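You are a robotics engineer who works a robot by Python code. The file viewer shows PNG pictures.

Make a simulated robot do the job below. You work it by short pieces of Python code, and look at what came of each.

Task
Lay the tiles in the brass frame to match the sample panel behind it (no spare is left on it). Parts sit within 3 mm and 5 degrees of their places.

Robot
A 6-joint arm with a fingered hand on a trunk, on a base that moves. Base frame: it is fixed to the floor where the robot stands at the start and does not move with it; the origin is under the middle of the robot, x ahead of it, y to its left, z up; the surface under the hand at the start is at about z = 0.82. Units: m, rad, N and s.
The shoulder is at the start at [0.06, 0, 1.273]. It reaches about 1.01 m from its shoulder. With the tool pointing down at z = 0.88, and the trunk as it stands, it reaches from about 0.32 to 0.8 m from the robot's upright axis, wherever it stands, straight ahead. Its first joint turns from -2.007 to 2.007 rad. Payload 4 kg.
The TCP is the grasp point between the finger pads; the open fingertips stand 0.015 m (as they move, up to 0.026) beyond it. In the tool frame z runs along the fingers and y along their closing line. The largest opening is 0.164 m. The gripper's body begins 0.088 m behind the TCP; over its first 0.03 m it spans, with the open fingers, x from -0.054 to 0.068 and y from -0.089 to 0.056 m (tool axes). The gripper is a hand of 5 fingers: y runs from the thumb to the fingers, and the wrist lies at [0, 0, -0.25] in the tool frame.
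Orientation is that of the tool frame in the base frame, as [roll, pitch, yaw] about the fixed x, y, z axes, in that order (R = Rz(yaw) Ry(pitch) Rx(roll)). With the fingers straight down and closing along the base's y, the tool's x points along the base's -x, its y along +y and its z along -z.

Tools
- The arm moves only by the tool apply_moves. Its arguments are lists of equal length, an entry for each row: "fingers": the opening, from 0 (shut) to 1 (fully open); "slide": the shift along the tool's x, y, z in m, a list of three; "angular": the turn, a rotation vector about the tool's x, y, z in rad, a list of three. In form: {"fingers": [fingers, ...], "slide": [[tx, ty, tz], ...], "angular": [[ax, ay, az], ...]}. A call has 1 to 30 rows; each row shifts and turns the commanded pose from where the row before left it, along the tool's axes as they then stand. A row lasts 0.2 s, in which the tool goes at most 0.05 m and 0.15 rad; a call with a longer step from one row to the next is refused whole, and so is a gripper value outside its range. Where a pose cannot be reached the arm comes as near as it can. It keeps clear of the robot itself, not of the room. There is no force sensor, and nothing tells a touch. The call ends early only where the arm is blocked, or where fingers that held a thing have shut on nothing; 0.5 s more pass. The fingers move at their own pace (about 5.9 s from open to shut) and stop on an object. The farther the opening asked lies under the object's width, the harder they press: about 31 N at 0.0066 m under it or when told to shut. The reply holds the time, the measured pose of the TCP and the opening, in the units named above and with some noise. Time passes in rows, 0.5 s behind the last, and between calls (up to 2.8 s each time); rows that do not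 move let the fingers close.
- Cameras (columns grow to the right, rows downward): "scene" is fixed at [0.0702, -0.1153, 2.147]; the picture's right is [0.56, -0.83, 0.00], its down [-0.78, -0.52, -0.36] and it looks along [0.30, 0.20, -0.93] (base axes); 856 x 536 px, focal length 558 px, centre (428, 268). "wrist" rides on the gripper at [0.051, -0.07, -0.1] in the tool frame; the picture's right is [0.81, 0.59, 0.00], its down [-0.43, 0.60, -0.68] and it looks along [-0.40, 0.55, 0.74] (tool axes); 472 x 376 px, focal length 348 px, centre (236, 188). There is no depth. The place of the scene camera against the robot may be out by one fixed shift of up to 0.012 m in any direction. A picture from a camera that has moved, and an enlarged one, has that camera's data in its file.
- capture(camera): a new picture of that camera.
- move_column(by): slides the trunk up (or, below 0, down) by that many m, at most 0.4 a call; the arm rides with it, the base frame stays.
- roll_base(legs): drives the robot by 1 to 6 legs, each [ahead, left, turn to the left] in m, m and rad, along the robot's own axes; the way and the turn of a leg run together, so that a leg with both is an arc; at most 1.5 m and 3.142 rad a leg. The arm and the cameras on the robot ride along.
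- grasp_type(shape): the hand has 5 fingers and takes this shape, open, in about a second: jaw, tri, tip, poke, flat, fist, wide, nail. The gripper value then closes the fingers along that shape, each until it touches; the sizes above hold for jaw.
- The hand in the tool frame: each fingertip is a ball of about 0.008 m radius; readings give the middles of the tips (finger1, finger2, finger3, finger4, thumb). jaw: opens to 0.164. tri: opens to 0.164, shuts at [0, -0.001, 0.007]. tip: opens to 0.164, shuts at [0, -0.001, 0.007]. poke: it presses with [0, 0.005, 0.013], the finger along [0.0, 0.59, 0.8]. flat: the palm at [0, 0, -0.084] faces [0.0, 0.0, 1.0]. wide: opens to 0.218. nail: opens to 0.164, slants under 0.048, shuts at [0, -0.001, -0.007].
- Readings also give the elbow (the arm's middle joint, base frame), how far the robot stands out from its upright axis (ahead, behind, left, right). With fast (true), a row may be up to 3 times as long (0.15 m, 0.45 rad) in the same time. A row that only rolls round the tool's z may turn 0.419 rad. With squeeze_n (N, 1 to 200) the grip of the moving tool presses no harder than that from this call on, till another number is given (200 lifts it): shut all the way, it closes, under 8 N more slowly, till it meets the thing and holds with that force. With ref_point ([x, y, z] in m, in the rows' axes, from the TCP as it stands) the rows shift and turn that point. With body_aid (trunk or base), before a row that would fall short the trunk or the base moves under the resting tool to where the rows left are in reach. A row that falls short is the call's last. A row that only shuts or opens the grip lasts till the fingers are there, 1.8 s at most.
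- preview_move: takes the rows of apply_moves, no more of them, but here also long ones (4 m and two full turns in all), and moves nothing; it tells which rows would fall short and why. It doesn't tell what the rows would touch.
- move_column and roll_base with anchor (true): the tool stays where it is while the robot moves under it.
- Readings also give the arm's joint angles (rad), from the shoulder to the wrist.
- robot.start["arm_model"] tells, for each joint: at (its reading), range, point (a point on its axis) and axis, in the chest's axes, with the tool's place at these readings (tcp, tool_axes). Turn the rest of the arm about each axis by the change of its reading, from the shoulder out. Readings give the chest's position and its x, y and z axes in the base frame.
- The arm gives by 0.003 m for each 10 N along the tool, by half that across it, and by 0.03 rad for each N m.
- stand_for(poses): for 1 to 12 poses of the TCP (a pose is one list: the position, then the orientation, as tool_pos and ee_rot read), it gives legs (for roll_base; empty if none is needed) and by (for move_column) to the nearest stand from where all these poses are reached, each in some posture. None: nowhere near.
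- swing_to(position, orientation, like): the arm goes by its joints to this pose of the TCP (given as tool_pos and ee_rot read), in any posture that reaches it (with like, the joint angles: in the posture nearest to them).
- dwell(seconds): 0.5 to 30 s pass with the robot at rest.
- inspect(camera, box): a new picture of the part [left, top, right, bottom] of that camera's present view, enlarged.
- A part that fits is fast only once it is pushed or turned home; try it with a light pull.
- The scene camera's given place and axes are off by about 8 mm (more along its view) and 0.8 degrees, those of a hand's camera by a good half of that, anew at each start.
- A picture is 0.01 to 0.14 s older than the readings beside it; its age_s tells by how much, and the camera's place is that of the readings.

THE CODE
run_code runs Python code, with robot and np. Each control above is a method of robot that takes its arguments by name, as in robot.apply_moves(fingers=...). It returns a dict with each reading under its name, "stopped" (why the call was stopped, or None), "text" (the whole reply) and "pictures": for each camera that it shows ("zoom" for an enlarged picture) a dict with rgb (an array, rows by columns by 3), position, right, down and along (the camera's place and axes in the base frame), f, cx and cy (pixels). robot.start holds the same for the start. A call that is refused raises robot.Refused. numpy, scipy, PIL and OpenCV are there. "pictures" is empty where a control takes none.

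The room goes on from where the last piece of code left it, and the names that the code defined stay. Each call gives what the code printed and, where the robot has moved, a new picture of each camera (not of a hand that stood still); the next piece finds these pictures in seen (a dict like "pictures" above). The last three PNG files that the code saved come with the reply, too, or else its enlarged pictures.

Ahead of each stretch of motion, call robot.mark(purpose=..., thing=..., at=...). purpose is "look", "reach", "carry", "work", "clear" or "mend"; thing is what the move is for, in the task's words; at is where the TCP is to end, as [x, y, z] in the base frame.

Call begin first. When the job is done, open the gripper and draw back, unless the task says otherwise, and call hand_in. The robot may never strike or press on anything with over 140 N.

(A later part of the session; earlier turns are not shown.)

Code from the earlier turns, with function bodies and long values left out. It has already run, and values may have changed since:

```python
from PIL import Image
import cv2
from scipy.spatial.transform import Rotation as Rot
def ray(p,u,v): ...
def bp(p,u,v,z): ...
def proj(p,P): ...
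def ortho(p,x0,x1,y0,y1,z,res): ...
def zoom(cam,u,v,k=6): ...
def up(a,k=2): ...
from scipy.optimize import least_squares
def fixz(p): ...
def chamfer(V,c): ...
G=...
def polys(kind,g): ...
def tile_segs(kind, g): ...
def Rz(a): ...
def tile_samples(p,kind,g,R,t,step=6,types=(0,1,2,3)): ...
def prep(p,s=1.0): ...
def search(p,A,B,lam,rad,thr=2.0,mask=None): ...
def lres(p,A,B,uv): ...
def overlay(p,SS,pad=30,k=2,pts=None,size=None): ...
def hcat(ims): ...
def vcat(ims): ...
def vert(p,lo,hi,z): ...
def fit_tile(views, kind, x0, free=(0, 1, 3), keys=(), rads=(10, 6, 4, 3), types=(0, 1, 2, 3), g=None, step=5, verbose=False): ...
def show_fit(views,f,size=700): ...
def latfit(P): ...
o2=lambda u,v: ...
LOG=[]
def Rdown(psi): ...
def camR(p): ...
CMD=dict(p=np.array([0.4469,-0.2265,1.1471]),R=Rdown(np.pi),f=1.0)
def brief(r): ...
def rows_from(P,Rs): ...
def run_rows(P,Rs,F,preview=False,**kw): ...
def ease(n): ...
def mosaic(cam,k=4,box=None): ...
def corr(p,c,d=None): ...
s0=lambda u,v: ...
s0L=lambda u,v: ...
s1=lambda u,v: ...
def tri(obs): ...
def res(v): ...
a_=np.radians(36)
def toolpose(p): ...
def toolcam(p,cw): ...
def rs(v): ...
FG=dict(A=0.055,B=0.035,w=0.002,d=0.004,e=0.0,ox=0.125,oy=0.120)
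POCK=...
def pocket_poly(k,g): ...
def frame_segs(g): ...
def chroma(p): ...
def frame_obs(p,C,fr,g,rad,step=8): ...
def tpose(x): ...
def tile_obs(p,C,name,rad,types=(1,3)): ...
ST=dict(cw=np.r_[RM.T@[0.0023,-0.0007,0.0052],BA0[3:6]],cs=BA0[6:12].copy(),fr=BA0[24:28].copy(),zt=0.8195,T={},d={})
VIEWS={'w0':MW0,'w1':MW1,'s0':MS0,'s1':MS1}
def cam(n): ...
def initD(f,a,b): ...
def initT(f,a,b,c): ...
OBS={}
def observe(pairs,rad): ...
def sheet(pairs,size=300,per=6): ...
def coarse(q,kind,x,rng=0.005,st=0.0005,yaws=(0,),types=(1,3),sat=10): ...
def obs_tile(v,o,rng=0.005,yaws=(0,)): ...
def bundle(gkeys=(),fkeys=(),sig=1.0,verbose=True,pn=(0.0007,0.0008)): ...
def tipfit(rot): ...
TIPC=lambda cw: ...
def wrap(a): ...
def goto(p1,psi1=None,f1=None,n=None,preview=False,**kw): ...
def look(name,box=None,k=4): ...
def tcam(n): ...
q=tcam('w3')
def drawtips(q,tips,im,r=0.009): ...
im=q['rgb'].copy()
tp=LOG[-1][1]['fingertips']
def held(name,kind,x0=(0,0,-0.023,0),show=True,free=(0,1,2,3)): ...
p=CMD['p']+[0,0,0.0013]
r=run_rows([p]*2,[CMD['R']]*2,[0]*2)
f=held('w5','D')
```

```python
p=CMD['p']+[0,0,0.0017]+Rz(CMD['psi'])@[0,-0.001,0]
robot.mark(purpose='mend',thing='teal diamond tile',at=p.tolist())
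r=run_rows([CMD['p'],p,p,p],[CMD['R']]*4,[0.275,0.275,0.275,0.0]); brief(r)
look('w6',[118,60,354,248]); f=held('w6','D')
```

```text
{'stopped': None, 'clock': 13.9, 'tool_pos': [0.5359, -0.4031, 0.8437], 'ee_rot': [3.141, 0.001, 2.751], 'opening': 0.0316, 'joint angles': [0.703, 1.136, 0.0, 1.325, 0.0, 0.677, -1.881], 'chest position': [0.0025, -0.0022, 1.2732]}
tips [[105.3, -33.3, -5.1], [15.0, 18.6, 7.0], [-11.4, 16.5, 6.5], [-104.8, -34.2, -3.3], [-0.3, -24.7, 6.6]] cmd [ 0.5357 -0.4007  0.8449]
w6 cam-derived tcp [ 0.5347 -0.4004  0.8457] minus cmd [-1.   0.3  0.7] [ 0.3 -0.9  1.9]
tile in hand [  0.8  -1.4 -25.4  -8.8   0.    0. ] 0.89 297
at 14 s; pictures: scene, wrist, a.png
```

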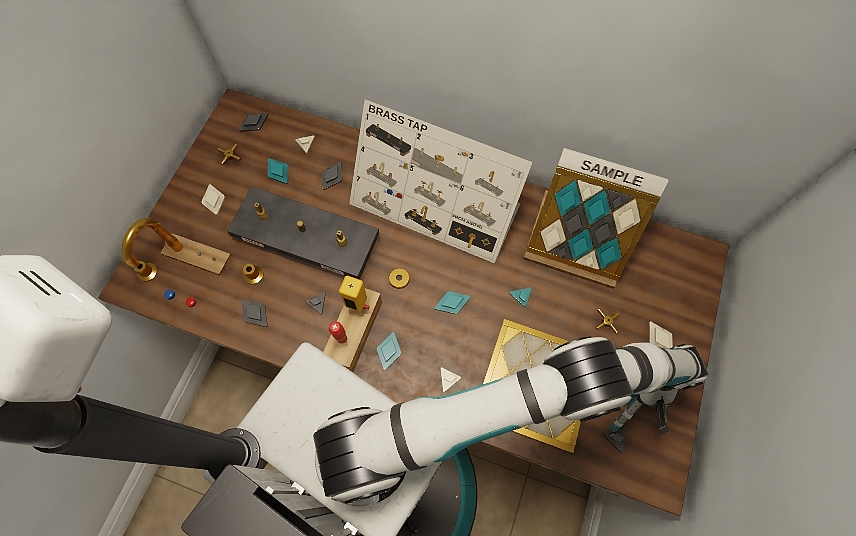

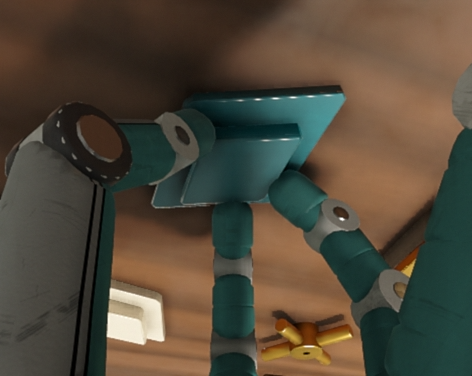

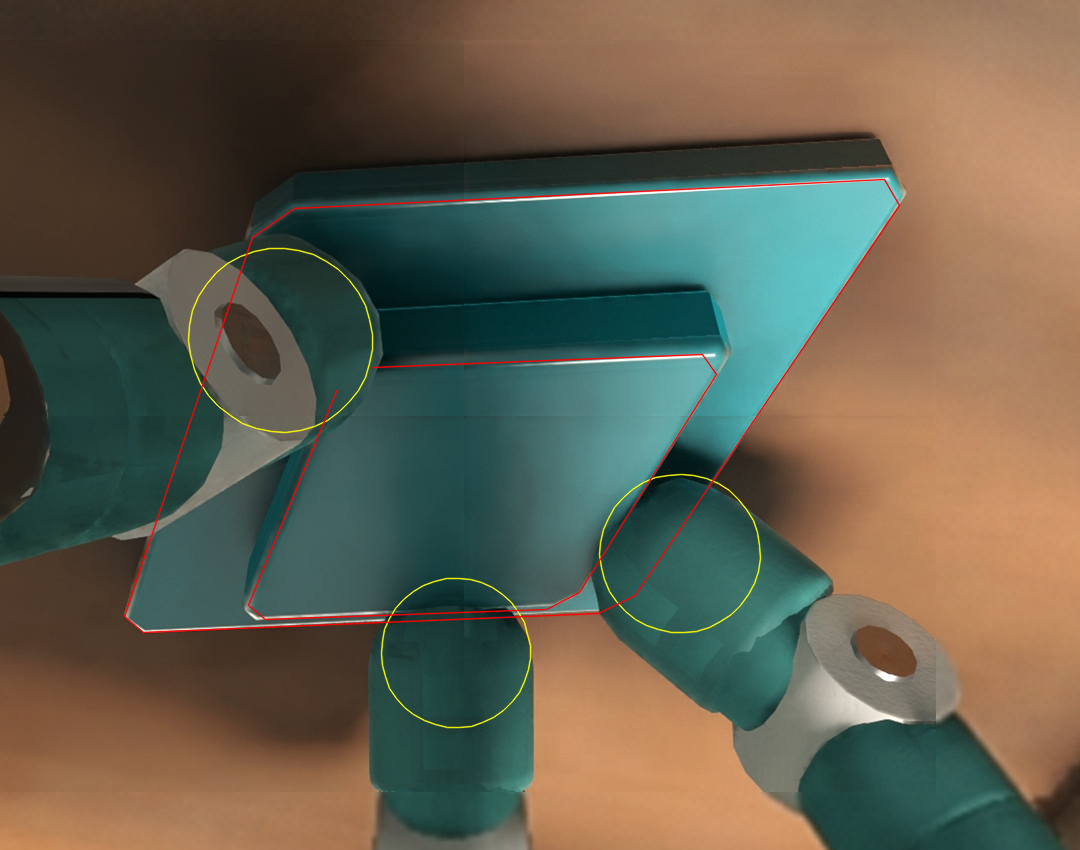

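```python
TOFF=0.0224
def pocket(k,fr=None):
    fr=ST['fr'] if fr is None else fr; i,j=POCK[k]; x=i*FG['A']; yaw=fr[3]
    if abs(i)==2: x-=np.sign(i)*TOFF; yaw+= np.pi if i>0 else 0
    return Rz(fr[3])@[x,j*FG['B'],-FG['d']]+fr[:3],yaw
c,yw=pocket('r3R'); print(c,yw)
robot.mark(purpose='carry',thing='teal diamond tile',at=(c+[0,0,0.025]).tolist())
p=CMD['p']
r=run_rows([p+[0,0,z] for z in(0.001,0.004,0.008)],[CMD['R']]*3,[0]*3); brief(r)
look('w7',[118,60,354,248]); f=held('w7','D',(0,0,-0.026,0),free=(0,1,2,3,4,5))
```

```text
[ 0.38344785 -0.2792471   0.83141978] 0.24410138498113298
{'stopped': None, 'clock': 15.0, 'tool_pos': [0.5347, -0.4014, 0.852], 'ee_rot': [3.141, 0.001, 2.751], 'opening': 0.0313, 'joint angles': [0.702, 1.117, 0.0, 1.34, 0.0, 0.681, -1.881], 'chest position': [0.0025, -0.0022, 1.2732]}
tips [[88.7, -28.9, 5.3], [13.9, 18.9, 6.4], [-11.4, 16.5, 6.5], [-89.9, -29.5, 4.5], [1.0, -23.9, 5.4]] cmd [ 0.5357 -0.4007  0.8529]
w7 cam-derived tcp [ 0.535  -0.3997  0.8524] minus cmd [-0.7  1.  -0.5] [-0.6 -1.4  4.7]
tile in hand [  1.   -0.7 -25.1  -0.7  23.3   0.2] 0.75 284
at 15 s; pictures: scene, wrist, a.png
```

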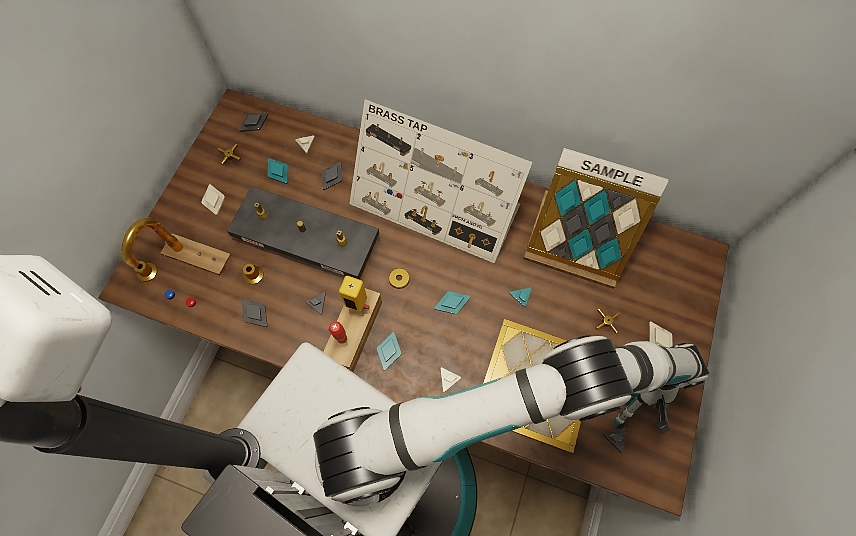

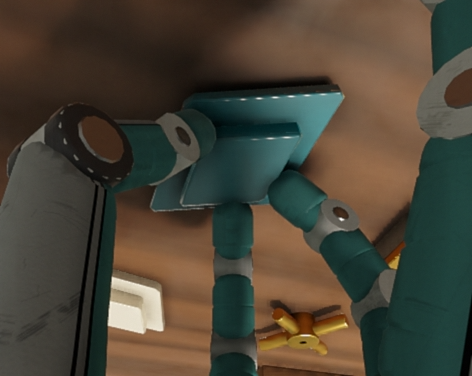

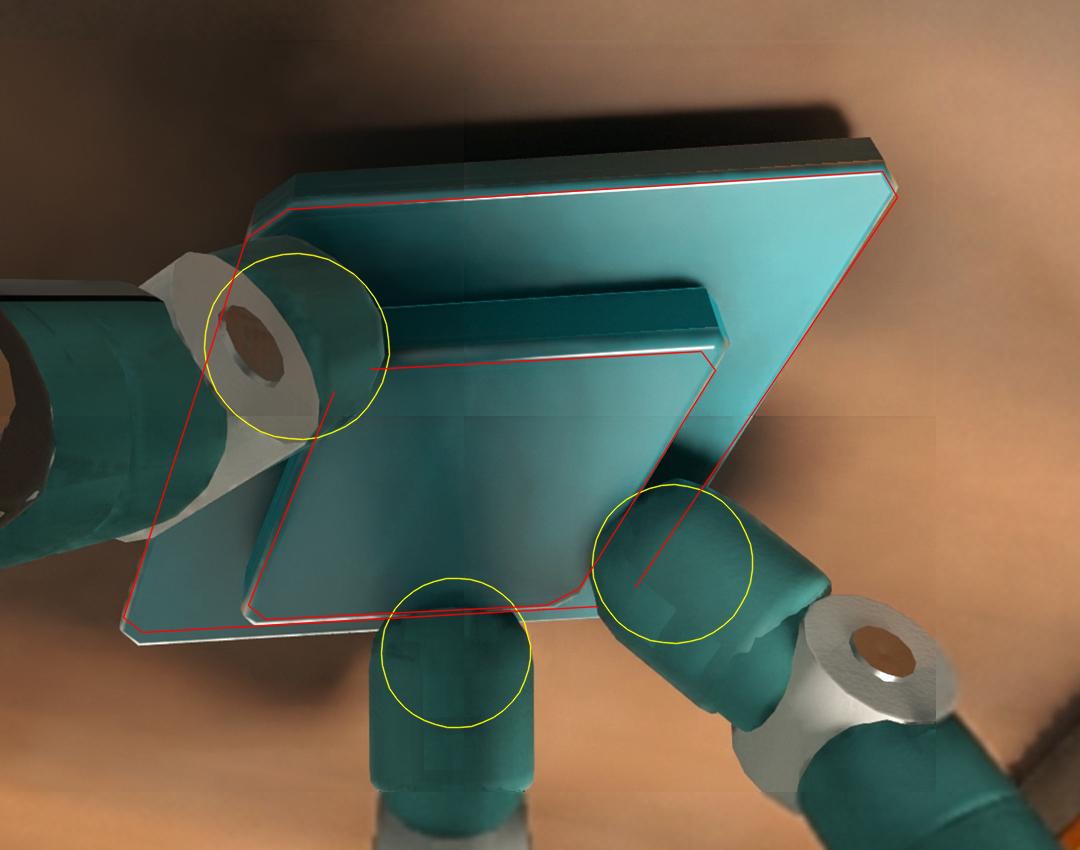

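```python
def sm(t): t=np.clip(t,0,1); return t*t*(3-2*t)
def arc(p1,psi1,ztop,f1=None,via=None,lead=0.6,trail=0.6,vmax=0.036,wmax=0.12,vz=0.022,preview=False,dry=False,**kw):
    p0=CMD['p'].copy(); p1=np.array(p1,float); psi0=CMD['psi']; f1=CMD['f'] if f1 is None else f1
    u=np.linspace(0,1,200)[:,None]
    ctrl=(p0[:2]+p1[:2])/2 if via is None else 2*np.array(via)-(p0[:2]+p1[:2])/2
    C=(1-u)**2*p0[:2]+2*u*(1-u)*ctrl+u**2*p1[:2]; L=np.r_[0,np.cumsum(np.linalg.norm(np.diff(C,axis=0),axis=1))]
    nh=max(4,1.5*L[-1]/vmax,1.5*abs(psi1-psi0)/wmax); nu=max(4,1.5*abs(ztop-p0[2])/vz); nd=max(4,1.5*abs(ztop-p1[2])/vz)
    t0=lead*nu; T=t0+nh+trail*nd; n=int(np.ceil(T)); t=np.arange(1,n+1)*T/n
    s=sm((t-t0)/nh); z=p0[2]+(ztop-p0[2])*sm(t/nu)+(p1[2]-ztop)*sm((t-(T-nd))/nd)
    P=np.stack([np.interp(s*L[-1],L,C[:,0]),np.interp(s*L[-1],L,C[:,1]),z],1); PS=psi0+(psi1-psi0)*s
    if dry: return P,PS
    return follow(P,PS,[f1]*n,preview,**kw)
def follow(P,PS,F,preview=False,**kw):
    n=len(P); Rs=[Rdown(a) for a in PS]
    j=np.unique(np.linspace(0,n-1,min(n,30)).round().astype(int))
    pv=run_rows(P[j],[Rs[i] for i in j],[F[i] for i in j],preview=True)['text']
    if preview: return pv
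    assert pv.startswith('every row is in reach'),pv
    assert n<=30,n
    r=run_rows(P,Rs,F,**kw); CMD['psi']=float(PS[-1]); brief(r); return r
def held(name,kind,x0=(0,0,-0.025,0),free=(0,1,2,3,4,5),rng=0.004):
    q=tcam(name); m=q['mask'].astype(np.uint8).copy(); tp=np.array(VIEWS[name]['read']['fingertips'][4])*[1,-1,-1]
    c=proj(q,tp); cv2.line(m,tuple(c.astype(int)),(int(c[0])-500,int(c[1])+60),1,215); q['mask']=m>0
    best=None; x0=np.array(x0,float)
    for dz in(-0.0015,0,0.0015):
        s=coarse(q,kind,x0+[0,0,dz,0],rng,yaws=np.linspace(-0.06,0.06,7),types=(0,1,2,3))
        for rads in((20,14,8,5,4),(8,5,4)):
            f=fit_tile([q],kind,s,free=free,types=(0,1,2,3),rads=rads,step=8,g=GH)
            i,uv=f['obs'][0]; sc=np.exp(-(lres(q,f['S'][i,0],f['S'][i,1],uv)/2)**2).sum()
            if best is None or sc>best[0]: best=(sc,f)
    f=best[1]; f['q']=q; print('tile in hand',(f['x']*1e3).round(1),round(f['med'],2),f['n'],round(best[0])); return f
GH=dict(G); GH.update(a=0.0508,b=0.0324,ka=0.0303,kb=0.0193,tka=0.0158,tkb=0.0101)
def fit_frame(name,occl=None,rads=(30,15,8,4)):
    p=VIEWS[name]; C=corr(p,ST['cw']); m=p['mask'].astype(np.uint8).copy()
    if occl is not None:
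        h=cv2.convexHull(proj(occl['q'],occl['S'].reshape(-1,3)).astype(np.int32)); cv2.fillPoly(m,[h],1); cv2.polylines(m,[h],True,1,24)
    a=cv2.blur(p['rgb'],(5,5)).astype(int); m|=cv2.dilate((a[...,1]>a[...,0]+8).astype(np.uint8),np.ones((15,15),np.uint8))
    C['mask']=m>0; fr=ST['fr'].copy(); S0_=frame_segs(FG)[0]
    for rad in rads:
        i,uv=frame_obs(p,C,fr,FG,rad)
        def res(v):
            S=S0_@Rz(v[3]).T+v[:3]; return lres(C,S[i,0],S[i,1],uv)
        r=least_squares(res,fr,loss='cauchy',f_scale=max(1,rad/4),x_scale=1e-3); fr=r.x
    ok=abs(r.fun)<2.5; OBS[name,'F']=(i[ok],uv[ok])
    print('frame minus map',((fr-ST['fr'])*1e3).round(1),'n',ok.sum(),len(ok),'med',np.median(abs(r.fun)).round(2)); return fr,C
def draw(im,q,S,col):
    for s in proj(q,S): cv2.line(im,tuple(np.round(s[0]).astype(int)),tuple(np.round(s[1]).astype(int)),col,2,cv2.LINE_AA)
def place_plan(name,kind,k,flip=0):
    f=held(name,kind,(0,0,-0.025,flip*np.pi)); fr,C=fit_frame(name,f)
    R,t=toolpose(VIEWS[name]); c,yw=pocket(k,fr); psi=np.arctan2(R[1,0],R[0,0]); RH=R@np.diag([1.,-1,-1])
    dpsi=wrap(yw-psi-f['x'][3]); 
    if kind=='D': dpsi=wrap(2*dpsi)/2
    d=c-(t+Rz(dpsi)@RH@f['x'][:3])
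    print('to seat: d mm',(d*1e3).round(1),'dpsi',round(dpsi,4))
    im=VIEWS[name]['rgb'].copy(); draw(im,f['q'],f['S'][np.unique(f['obs'][0][0])],(255,0,0))
    for uv in OBS[name,'F'][1]: cv2.circle(im,tuple(np.round(uv).astype(int)),3,(0,0,255),-1)
    Image.fromarray(cv2.resize(im[:1128,300:],None,fx=0.55,fy=0.55,interpolation=cv2.INTER_AREA)).save('a.png')
    return d,dpsi,f
r=arc(c+[0,0,0.0253+0.0044+0.007],np.pi+yw,0.89)
look('w8'); d,dpsi,f=place_plan('w8','D','r3R')
```

```text
{'stopped': 'stopped in row 5: the held thing left the tool; the commanded pose is now the measured one', 'clock': 16.2, 'tool_pos': [0.5128, -0.3827, 0.8928], 'ee_rot': [-3.14, 0.003, 2.839], 'opening': 0.0142, 'joint angles': [0.702, 0.972, 0.0, 1.513, 0.0, 0.651, -1.969], 'chest position': [0.0019, -0.0017, 1.2732]}
tips [[112.1, -35.8, -10.0], [9.4, 12.3, 6.4], [-8.2, 11.2, 5.9], [-112.2, -37.2, -9.3], [0.2, -15.8, 6.7]] cmd [ 0.3834 -0.2792  0.8681]
w8 cam-derived tcp [ 0.5123 -0.3809  0.8913] minus cmd [ 128.8 -101.6   23.2] [  -0.9   -1.4 -546.1]
tile in hand [ -2.9   4.4 -22.6  43.9  31.    5.9] 1.31 84 48
frame minus map [-5.4 -6.5  5.   2.2] n 168 169 med 0.16
to seat: d mm [-137.8   98.8  -32.3] dpsi 0.5044
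at 17 s; pictures: scene, wrist, a.png
```

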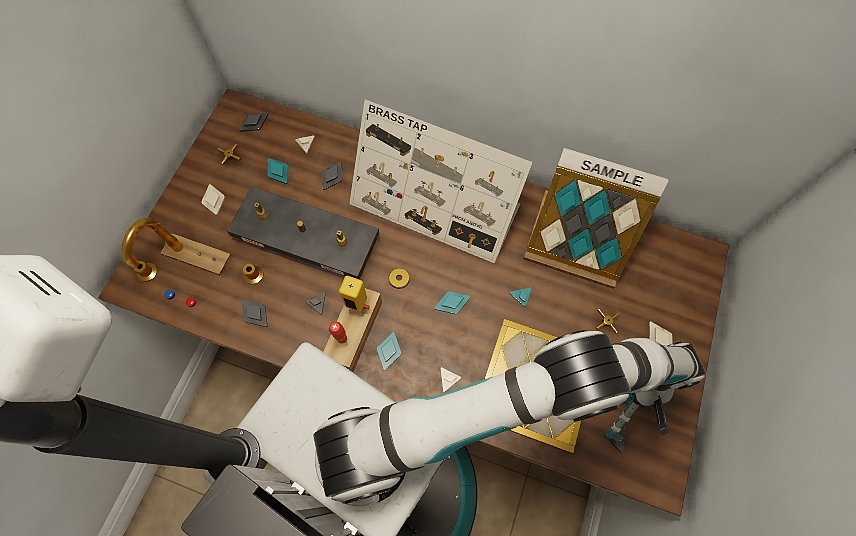

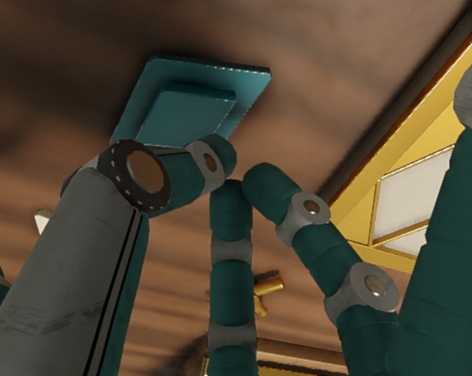

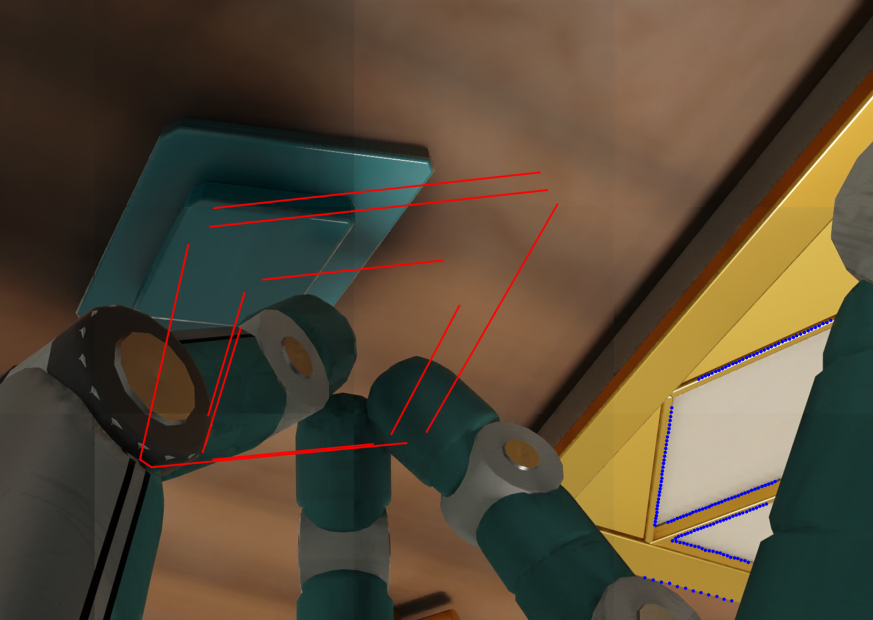

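```python
OBS.pop(('w8','F'),None)
print(LOG[-1][1]['text'])
look('w9'); q=corr(VIEWS['w9'],ST['cw']); x=ST['T']['tD3']
s=coarse(q,'D',np.r_[x[:2],ST['zt'],x[2]],0.012,0.001,yaws=np.linspace(-0.2,0.2,21),types=(0,1,2,3))
f=fit_tile([q],'D',s,free=(0,1,3),types=(0,1,2,3),rads=(10,6,4),step=8,g=GH); print(f['x'],f['med'],x)
fr,C=fit_frame('w9'); OBS.pop(('w9','F'),None)
def side(n,off):
    q=tcam(n); er=np.array([np.sin(a_),-np.cos(a_),0]); en=np.array([np.cos(a_),np.sin(a_),0])
    R_,Z_=np.meshgrid(np.arange(0,0.07,0.00015),np.arange(0.05,-0.025,-0.00015))
    uv=proj(q,R_[...,None]*er+Z_[...,None]*np.array([0,0,1.])+off*en).astype(np.float32)
    im=np.clip(cv2.remap(q['rgb'],uv[...,0],uv[...,1],2)*1.4,0,255).astype(np.uint8)
    for i in range(8): im[:,min(int(i*0.01/0.00015),im.shape[1]-1)]=200; im[int(i*0.01/0.00015)]=200
    return im
Image.fromarray(vcat([hcat([side(n,0) for n in('w2','w3','w9')]),hcat([side(n,0.009) for n in('w2','w3','w9')])])).save('a.png')
p,_=zoom('scene',640,415); Image.fromarray(np.clip(p['rgb']*1.5,0,255).astype(np.uint8)).save('b.png')
```

```text
clock: 16.2
tool_pos: [0.5128, -0.3827, 0.8928]
ee_rot: [-3.14, 0.003, 2.839]
opening: 0.0142
shape: tri
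fingertips: [[0.1121, -0.0358, -0.01], [0.0094, 0.0123, 0.0064], [-0.0082, 0.0112, 0.0059], [-0.1122, -0.0372, -0.0093], [0.0002, -0.0158, 0.0067]]
joint angles: [0.702, 0.972, 0.0, 1.513, 0.0, 0.651, -1.969]
elbow: [0.2993, -0.2052, 1.437]
joints allow a turn about the tool's z of: [4.887, -1.047]
trunk travel left (down, up): [-0.801, 0.189]
robot x, y, heading: [-0.0033, 0.0011, 0.0]
stands out: [0.623, 0.308, 0.308, 0.465]
chest position: [0.0019, -0.0017, 1.2732]
chest axes: [[1.0, 0.0, -0.0012], [0.0, 1.0, 0.0005], [0.0012, -0.0005, 1.0]]
stopped in row 5: the held thing left the tool; the commanded pose is now the measured one
w9 cam-derived tcp [ 0.5125 -0.381   0.8911] minus cmd [ 129.  -101.7   23. ] [  -0.2    0.1 -546.3]
[ 0.53192526 -0.39752366  0.81934084 -0.49640681  0.          0.        ] 0.5275568076544062 [ 0.53393242 -0.40094027 -0.39236897]
frame minus map [-5.2 -6.5  4.9  1.8] n 168 169 med 0.2
at 17 s; pictures: a.png, b.png
```

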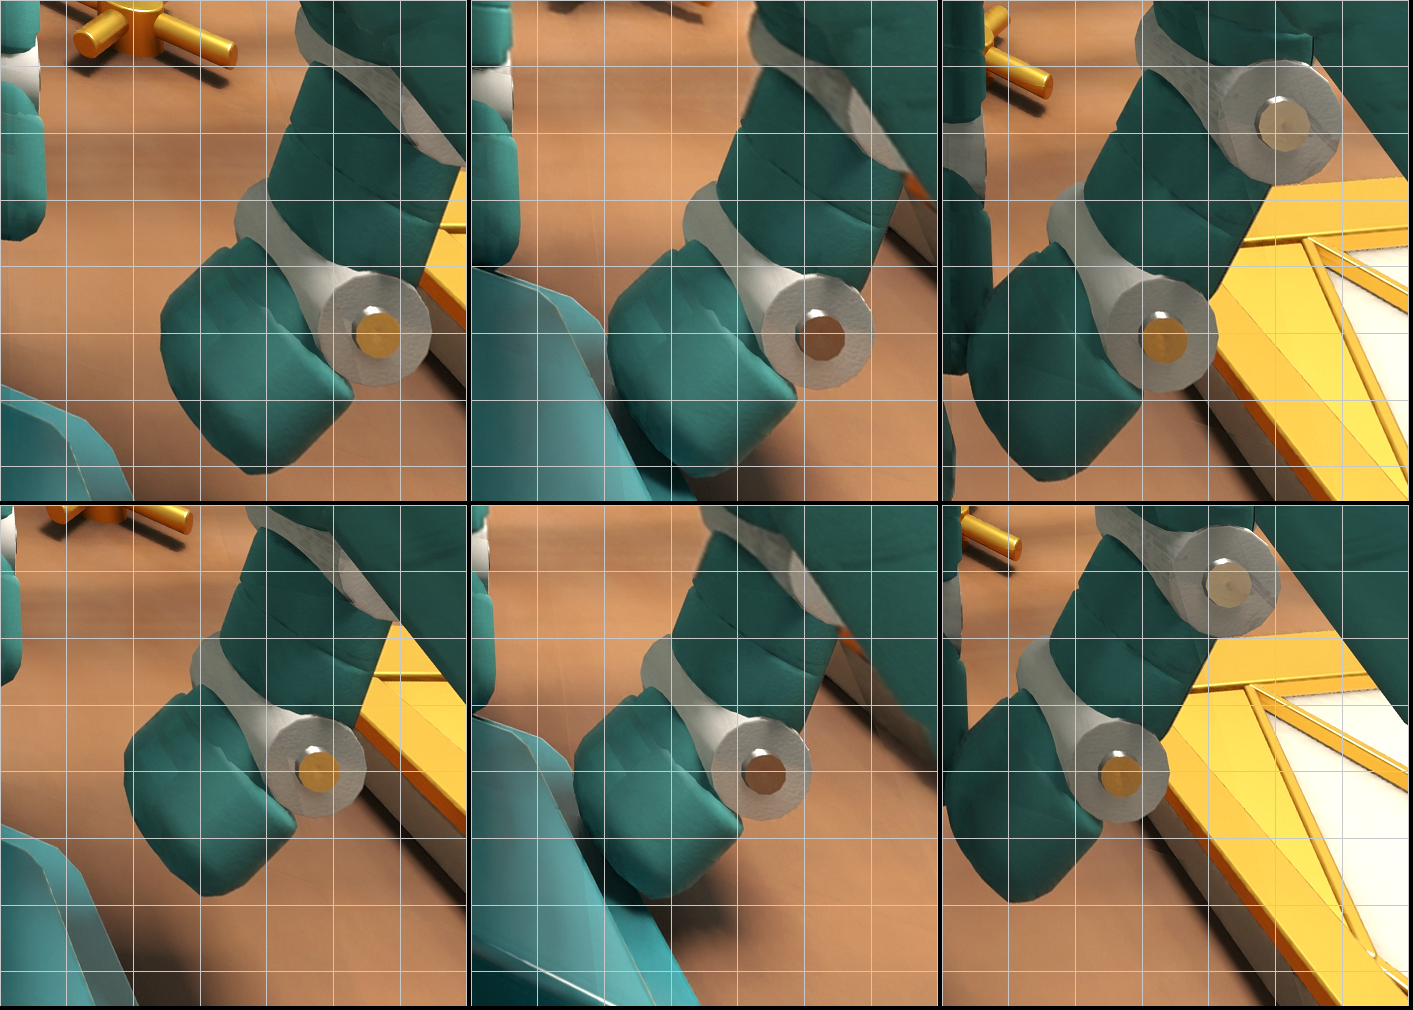

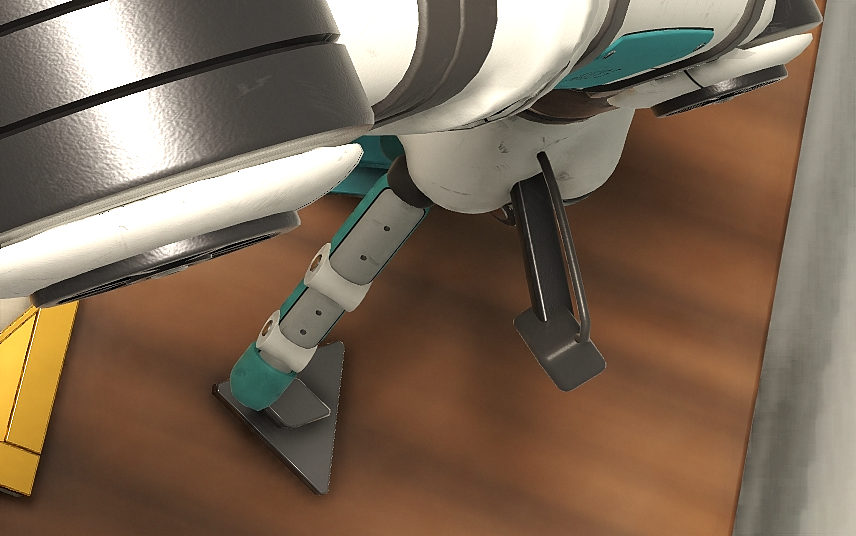

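```python
CMD.update(p=np.array([0.5130,-0.3815,0.8913]),psi=2.839,R=Rdown(2.839))
x=f['x'].copy(); psi=np.pi+x[3]
tgt=np.r_[x[:2],ST['zt']+0.0255]+Rz(psi)@[0,0.001,0]+[0.0005,-0.0005,0]
robot.mark(purpose='mend',thing='teal diamond tile',at=tgt.tolist())
p0=CMD['p']; n=10; t=np.arange(1,n+1)/n
P=np.stack([p0[0]+(tgt[0]-p0[0])*sm(t/0.7),p0[1]+(tgt[1]-p0[1])*sm(t/0.7),p0[2]+(tgt[2]-p0[2])*sm(t)],1)
r=follow(P,2.839+(psi-2.839)*sm(t/0.7),[0.27]*n,squeeze_n=4)
look('w10',[118,60,354,248]); f=held('w10','D',free=(0,1,2,3))
```

```text
{'stopped': None, 'clock': 19.1, 'tool_pos': [0.5322, -0.4012, 0.8453], 'ee_rot': [3.137, 0.001, 2.648], 'opening': 0.0436, 'joint angles': [0.707, 1.127, 0.0, 1.344, 0.009, 0.667, -1.789], 'chest position': [0.0025, -0.0022, 1.2732]}
tips [[113.1, -36.0, -11.3], [18.4, 24.4, 6.4], [-17.8, 23.7, 5.9], [-113.2, -37.0, -11.6], [0.7, -29.3, 6.9]] cmd [ 0.5319 -0.3989  0.8448]
w10 cam-derived tcp [ 0.5319 -0.3986  0.8449] minus cmd [-0.   0.3  0.1] [ 3.7 -3.9  1.6]
tile in hand [ -1.1  -1.3 -26.3  -4.4   0.    0. ] 0.52 524 410
at 19 s; pictures: scene, wrist, 193_zoom.png, 194_zoom.png, 195_zoom.png
```

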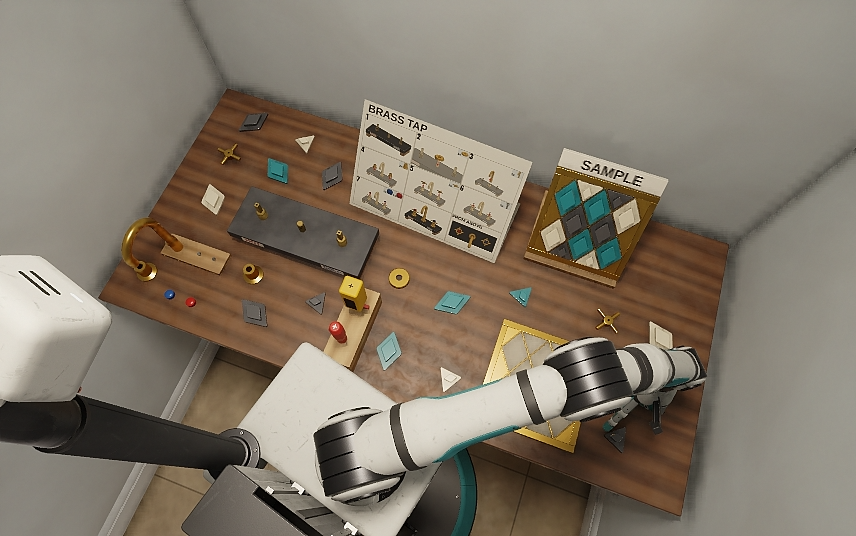

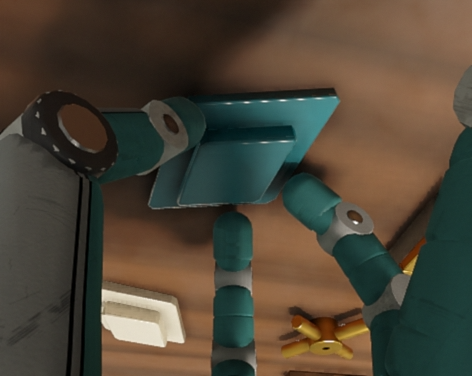

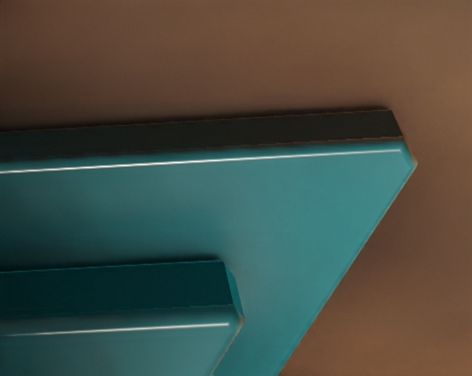

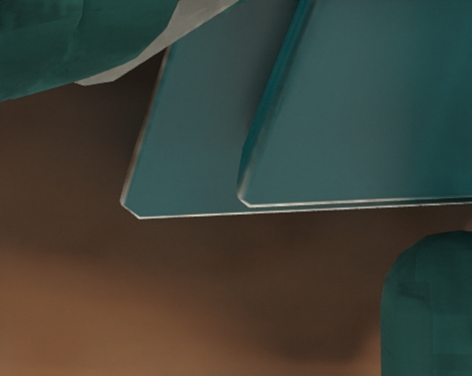

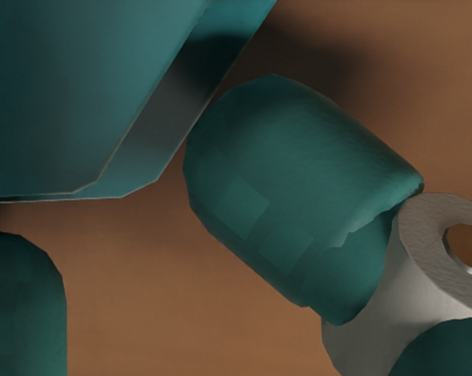

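```python
def blank(): Image.fromarray(np.zeros((8,8,3),np.uint8)).save('a.png')
for n in('w3','w5','w6'): held(n,'D',(0,0,-0.0245,0),free=(0,1,2,3))
held('w7','D')
CMD['R']=Rot.from_rotvec([0.0042,-0.0036,0]).as_matrix()@CMD['R']
p=CMD['p']+Rz(CMD['psi'])@[-0.0011,0,0]
r=run_rows([p,p,p+[0,0,-0.002],p+[0,0,-0.004]],[Rdown(CMD['psi'])]*4,[0.226]*4); brief(r)
look('w11',[118,60,354,248]); f=held('w11','D',(0,0,-0.024,0),free=(0,1,2,3))
Image.fromarray(np.clip(VIEWS['w11']['rgb'][300:1000,500:1420]*1.5,0,255).astype(np.uint8)).save('a.png')
```

```text
tile in hand [  0.8  -1.7 -22.6  -0.2   0.    0. ] 0.61 520 413
tile in hand [  0.6  -1.9 -22.8  -4.5   0.    0. ] 0.5 520 407
tile in hand [  1.3  -1.1 -25.4  -0.8   0.    0. ] 0.47 451 365
tile in hand [  0.7  -1.1 -25.2   1.9 -20.5  23.6] 0.73 441 281
{'stopped': None, 'clock': 20.3, 'tool_pos': [0.5338, -0.4019, 0.8413], 'ee_rot': [-3.134, 0.005, 2.647], 'opening': 0.0394, 'joint angles': [0.702, 1.136, 0.0, 1.337, -0.009, 0.661, -1.77], 'chest position': [0.0022, -0.002, 1.2733]}
tips [[104.5, -34.9, -4.5], [13.7, 20.2, 6.5], [-15.2, 19.2, 5.0], [-102.9, -32.4, -3.4], [0.1, -24.9, 5.0]] cmd [ 0.5329 -0.3994  0.8408]
w11 cam-derived tcp [ 0.5338 -0.3987  0.842 ] minus cmd [0.9 0.7 1.2] [-7.4 -1.4  2.5]
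tile in hand [  0.3  -2.2 -22.6  -4.4   0.    0. ] 0.67 491 362
at 20 s; pictures: scene, wrist, a.png
```

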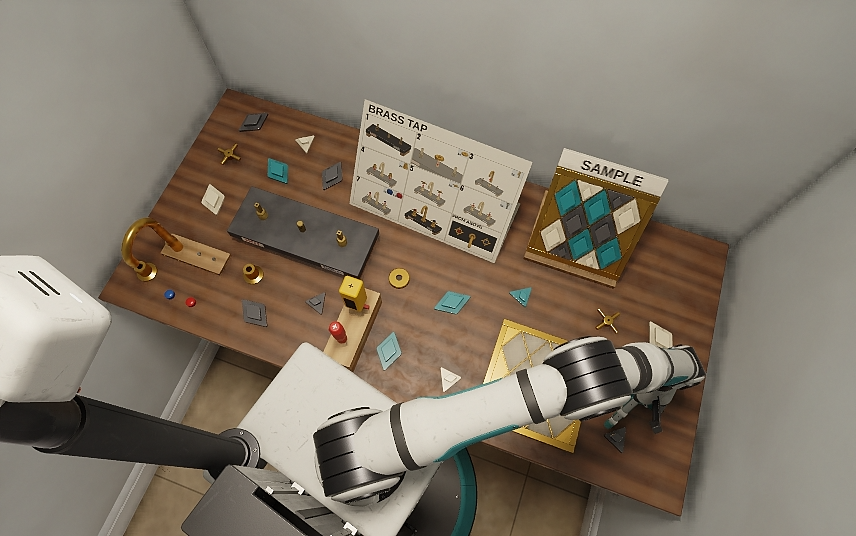

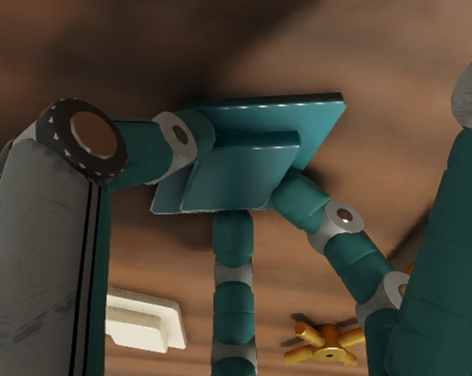

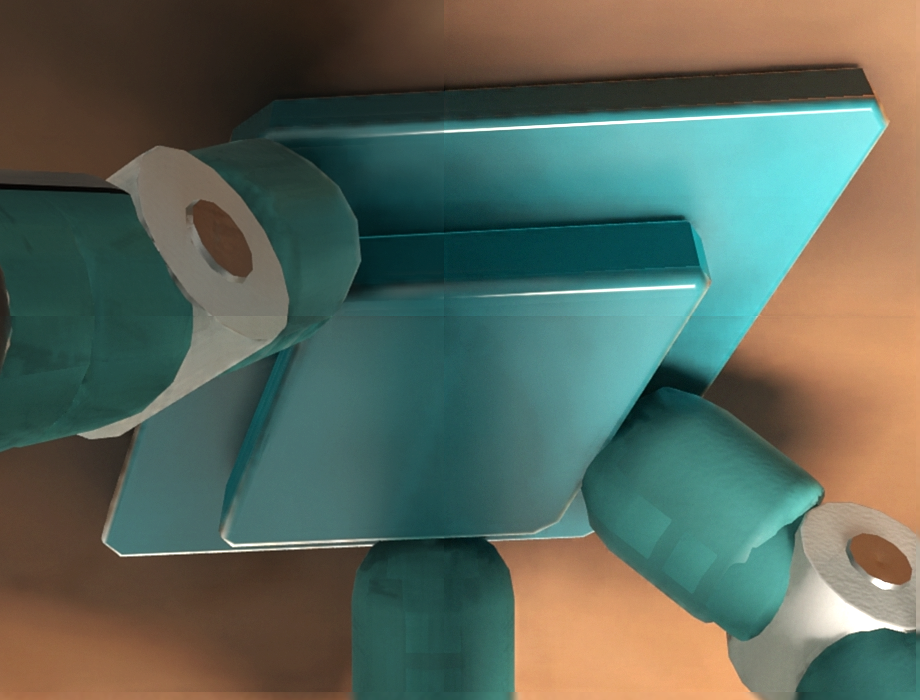

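```python
p=CMD['p']
r=run_rows([p]+[p+[0,0,z] for z in(0.002,0.005,0.008)],[CMD['R']]*4,[0]*4,squeeze_n=4); brief(r)
look('w12',[118,60,354,248]); f=held('w12','D',(0,0,-0.024,0))
Image.fromarray(np.clip(VIEWS['w12']['rgb'][300:1000,500:1420]*1.5,0,255).astype(np.uint8)).save('a.png')
```

```text
{'stopped': None, 'clock': 21.6, 'tool_pos': [0.5322, -0.4003, 0.8502], 'ee_rot': [-3.134, 0.005, 2.647], 'opening': 0.0357, 'joint angles': [0.702, 1.117, 0.0, 1.351, -0.009, 0.665, -1.77], 'chest position': [0.0026, -0.0023, 1.2732]}
tips [[98.2, -31.7, 0.7], [13.7, 20.2, 6.5], [-14.1, 18.9, 5.3], [-97.8, -31.8, 0.6], [-0.5, -24.0, 5.9]] cmd [ 0.5329 -0.3994  0.8488]
w12 cam-derived tcp [ 0.534  -0.3985  0.8498] minus cmd [1.1 0.9 1. ] [-8.9 -1.7  1.9]
tile in hand [  0.9  -2.2 -24.4  -7.   20.7 -63. ] 0.53 422 333
at 22 s; pictures: scene, wrist, a.png
```

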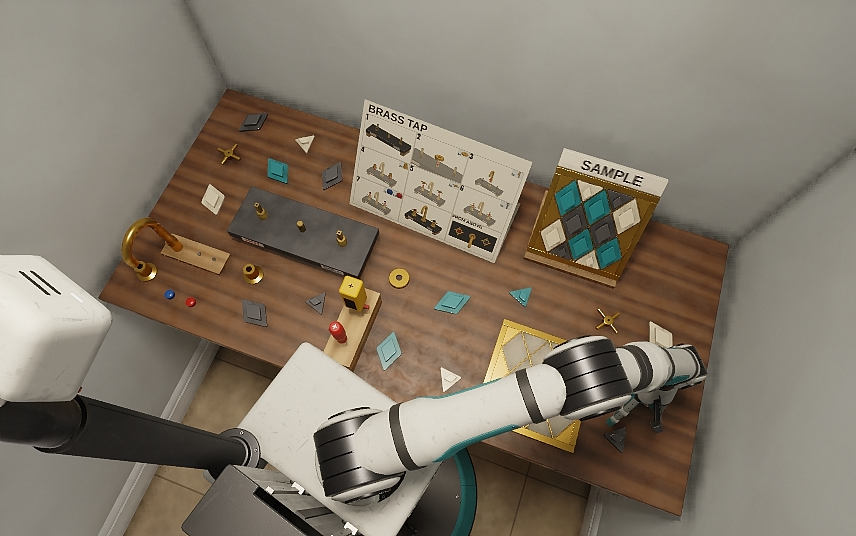

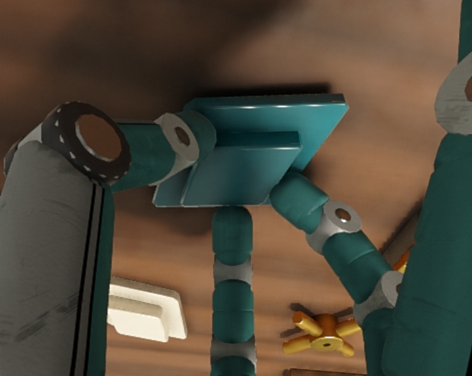

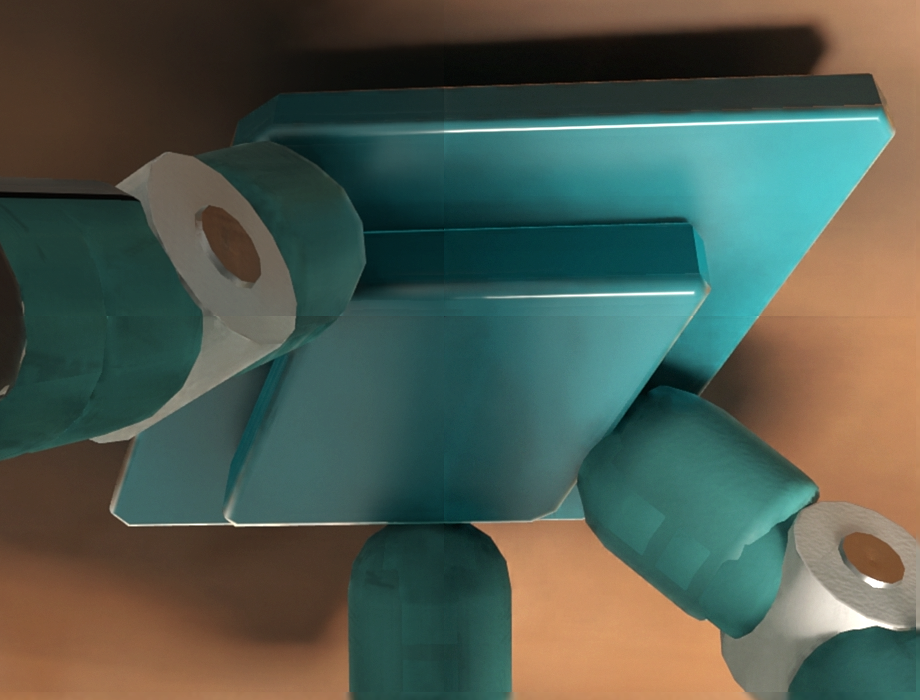

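```python
look('w13',[118,60,354,248]); f=held('w13','D',(0,0,-0.024,0))
a=VIEWS['w12']['rgb'][300:1000,500:1420,1]; b=VIEWS['w13']['rgb'][300:1000,500:1420,1]; c_=VIEWS['w11']['rgb'][300:1000,500:1420,1]
Image.fromarray(np.clip(hcat([np.dstack([c_,a,a]),np.dstack([a,b,b])])*1.5,0,255).astype(np.uint8)).save('a.png')
```

```text
w13 cam-derived tcp [ 0.534  -0.3985  0.8498] minus cmd [1.1 0.9 1. ] [-8.9 -1.7  1.9]
tile in hand [  0.9  -2.3 -24.4  -7.3  20.6 -62.9] 0.53 426 337
at 22 s; pictures: a.png
```

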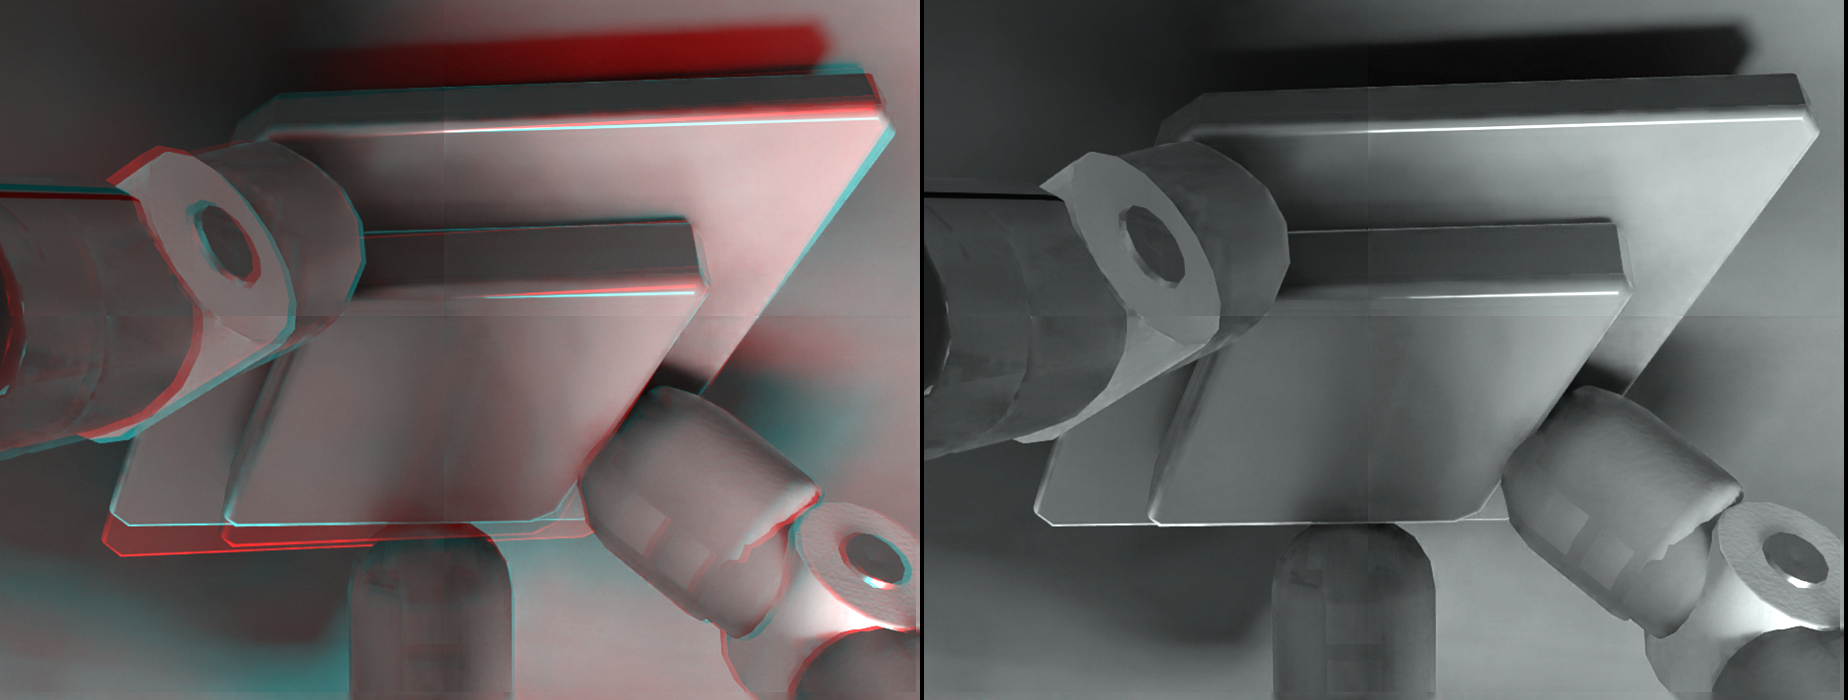

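```python
p=CMD['p']; R_=CMD['R']
zs=[-0.003,-0.0065,-0.0072,-0.0072,-0.0085,-0.0095,-0.0095,-0.0095]
r=run_rows([p+[0,0,z] for z in zs],[R_]*8,[0,0,0,0.3,0.3,0.3,0.3,0.0],squeeze_n=6); brief(r)
look('w14',[118,60,354,248]); f=held('w14','D',(0,0,-0.022,0))
def crop(n): Image.fromarray(np.clip(VIEWS[n]['rgb'][300:1000,500:1420]*1.4,0,255).astype(np.uint8)).save('a.png')
crop('w14')
```

```text
{'stopped': None, 'clock': 25.2, 'tool_pos': [0.5346, -0.4001, 0.841], 'ee_rot': [-3.135, 0.007, 2.65], 'opening': 0.0419, 'joint angles': [0.7, 1.138, 0.0, 1.337, -0.01, 0.658, -1.77], 'chest position': [0.0023, -0.002, 1.2732]}
tips [[101.2, -33.8, -1.0], [17.9, 24.4, 5.7], [-16.4, 22.6, 7.1], [-103.4, -33.1, -2.0], [0.1, -29.2, 7.3]] cmd [ 0.5329 -0.3994  0.8393]
w14 cam-derived tcp [ 0.5346 -0.3987  0.8414] minus cmd [1.7 0.7 2.1] [-9.  -1.9  4.7]
tile in hand [  1.4  -2.2 -22.2  -3.5 -11.9  -4. ] 0.54 542 432
at 25 s; pictures: scene, wrist, a.png
```

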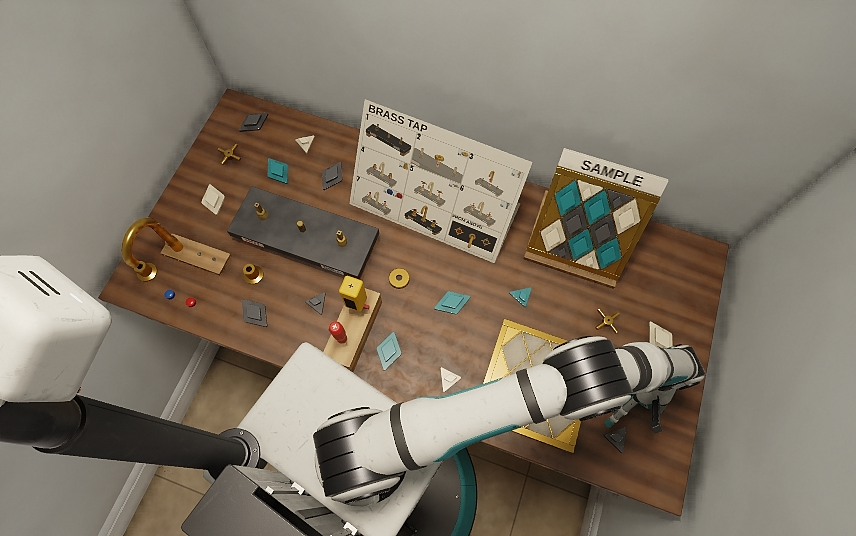

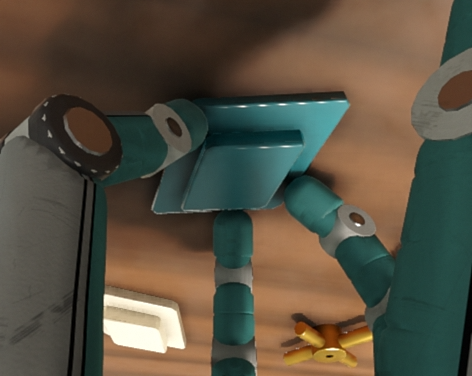

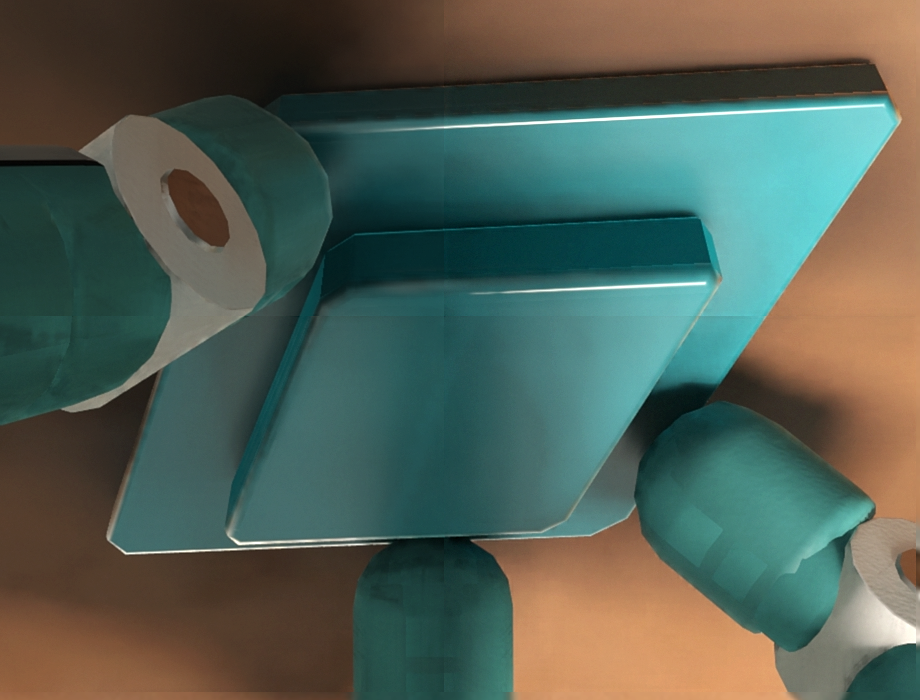

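```python
robot.mark(purpose='carry',thing='teal diamond tile',at=(c+[0,0,0.023]).tolist())
p=CMD['p']
r=run_rows([p+[0,0,z] for z in(0.002,0.006,0.010,0.012)],[CMD['R']]*4,[0]*4); brief(r)
look('w15',[118,60,354,248]); f=held('w15','D',(0,0,-0.023,0)); crop('w15')
```

```text
{'stopped': None, 'clock': 26.3, 'tool_pos': [0.5326, -0.4024, 0.8514], 'ee_rot': [-3.136, 0.004, 2.647], 'opening': 0.0419, 'joint angles': [0.702, 1.112, 0.0, 1.351, -0.009, 0.67, -1.772], 'chest position': [0.0025, -0.0022, 1.2732]}
tips [[98.6, -32.2, 1.4], [17.3, 25.9, 6.2], [-17.4, 22.7, 7.0], [-99.6, -33.0, -0.9], [0.1, -29.2, 7.3]] cmd [ 0.5329 -0.3994  0.8513]
w15 cam-derived tcp [ 0.5324 -0.3998  0.8513] minus cmd [-0.5 -0.3 -0. ] [-8.5 -1.9  2.1]
tile in hand [  1.2  -2.3 -22.3  -9.9  -7.3  -8. ] 0.58 536 410
at 26 s; pictures: scene, wrist, a.png
```

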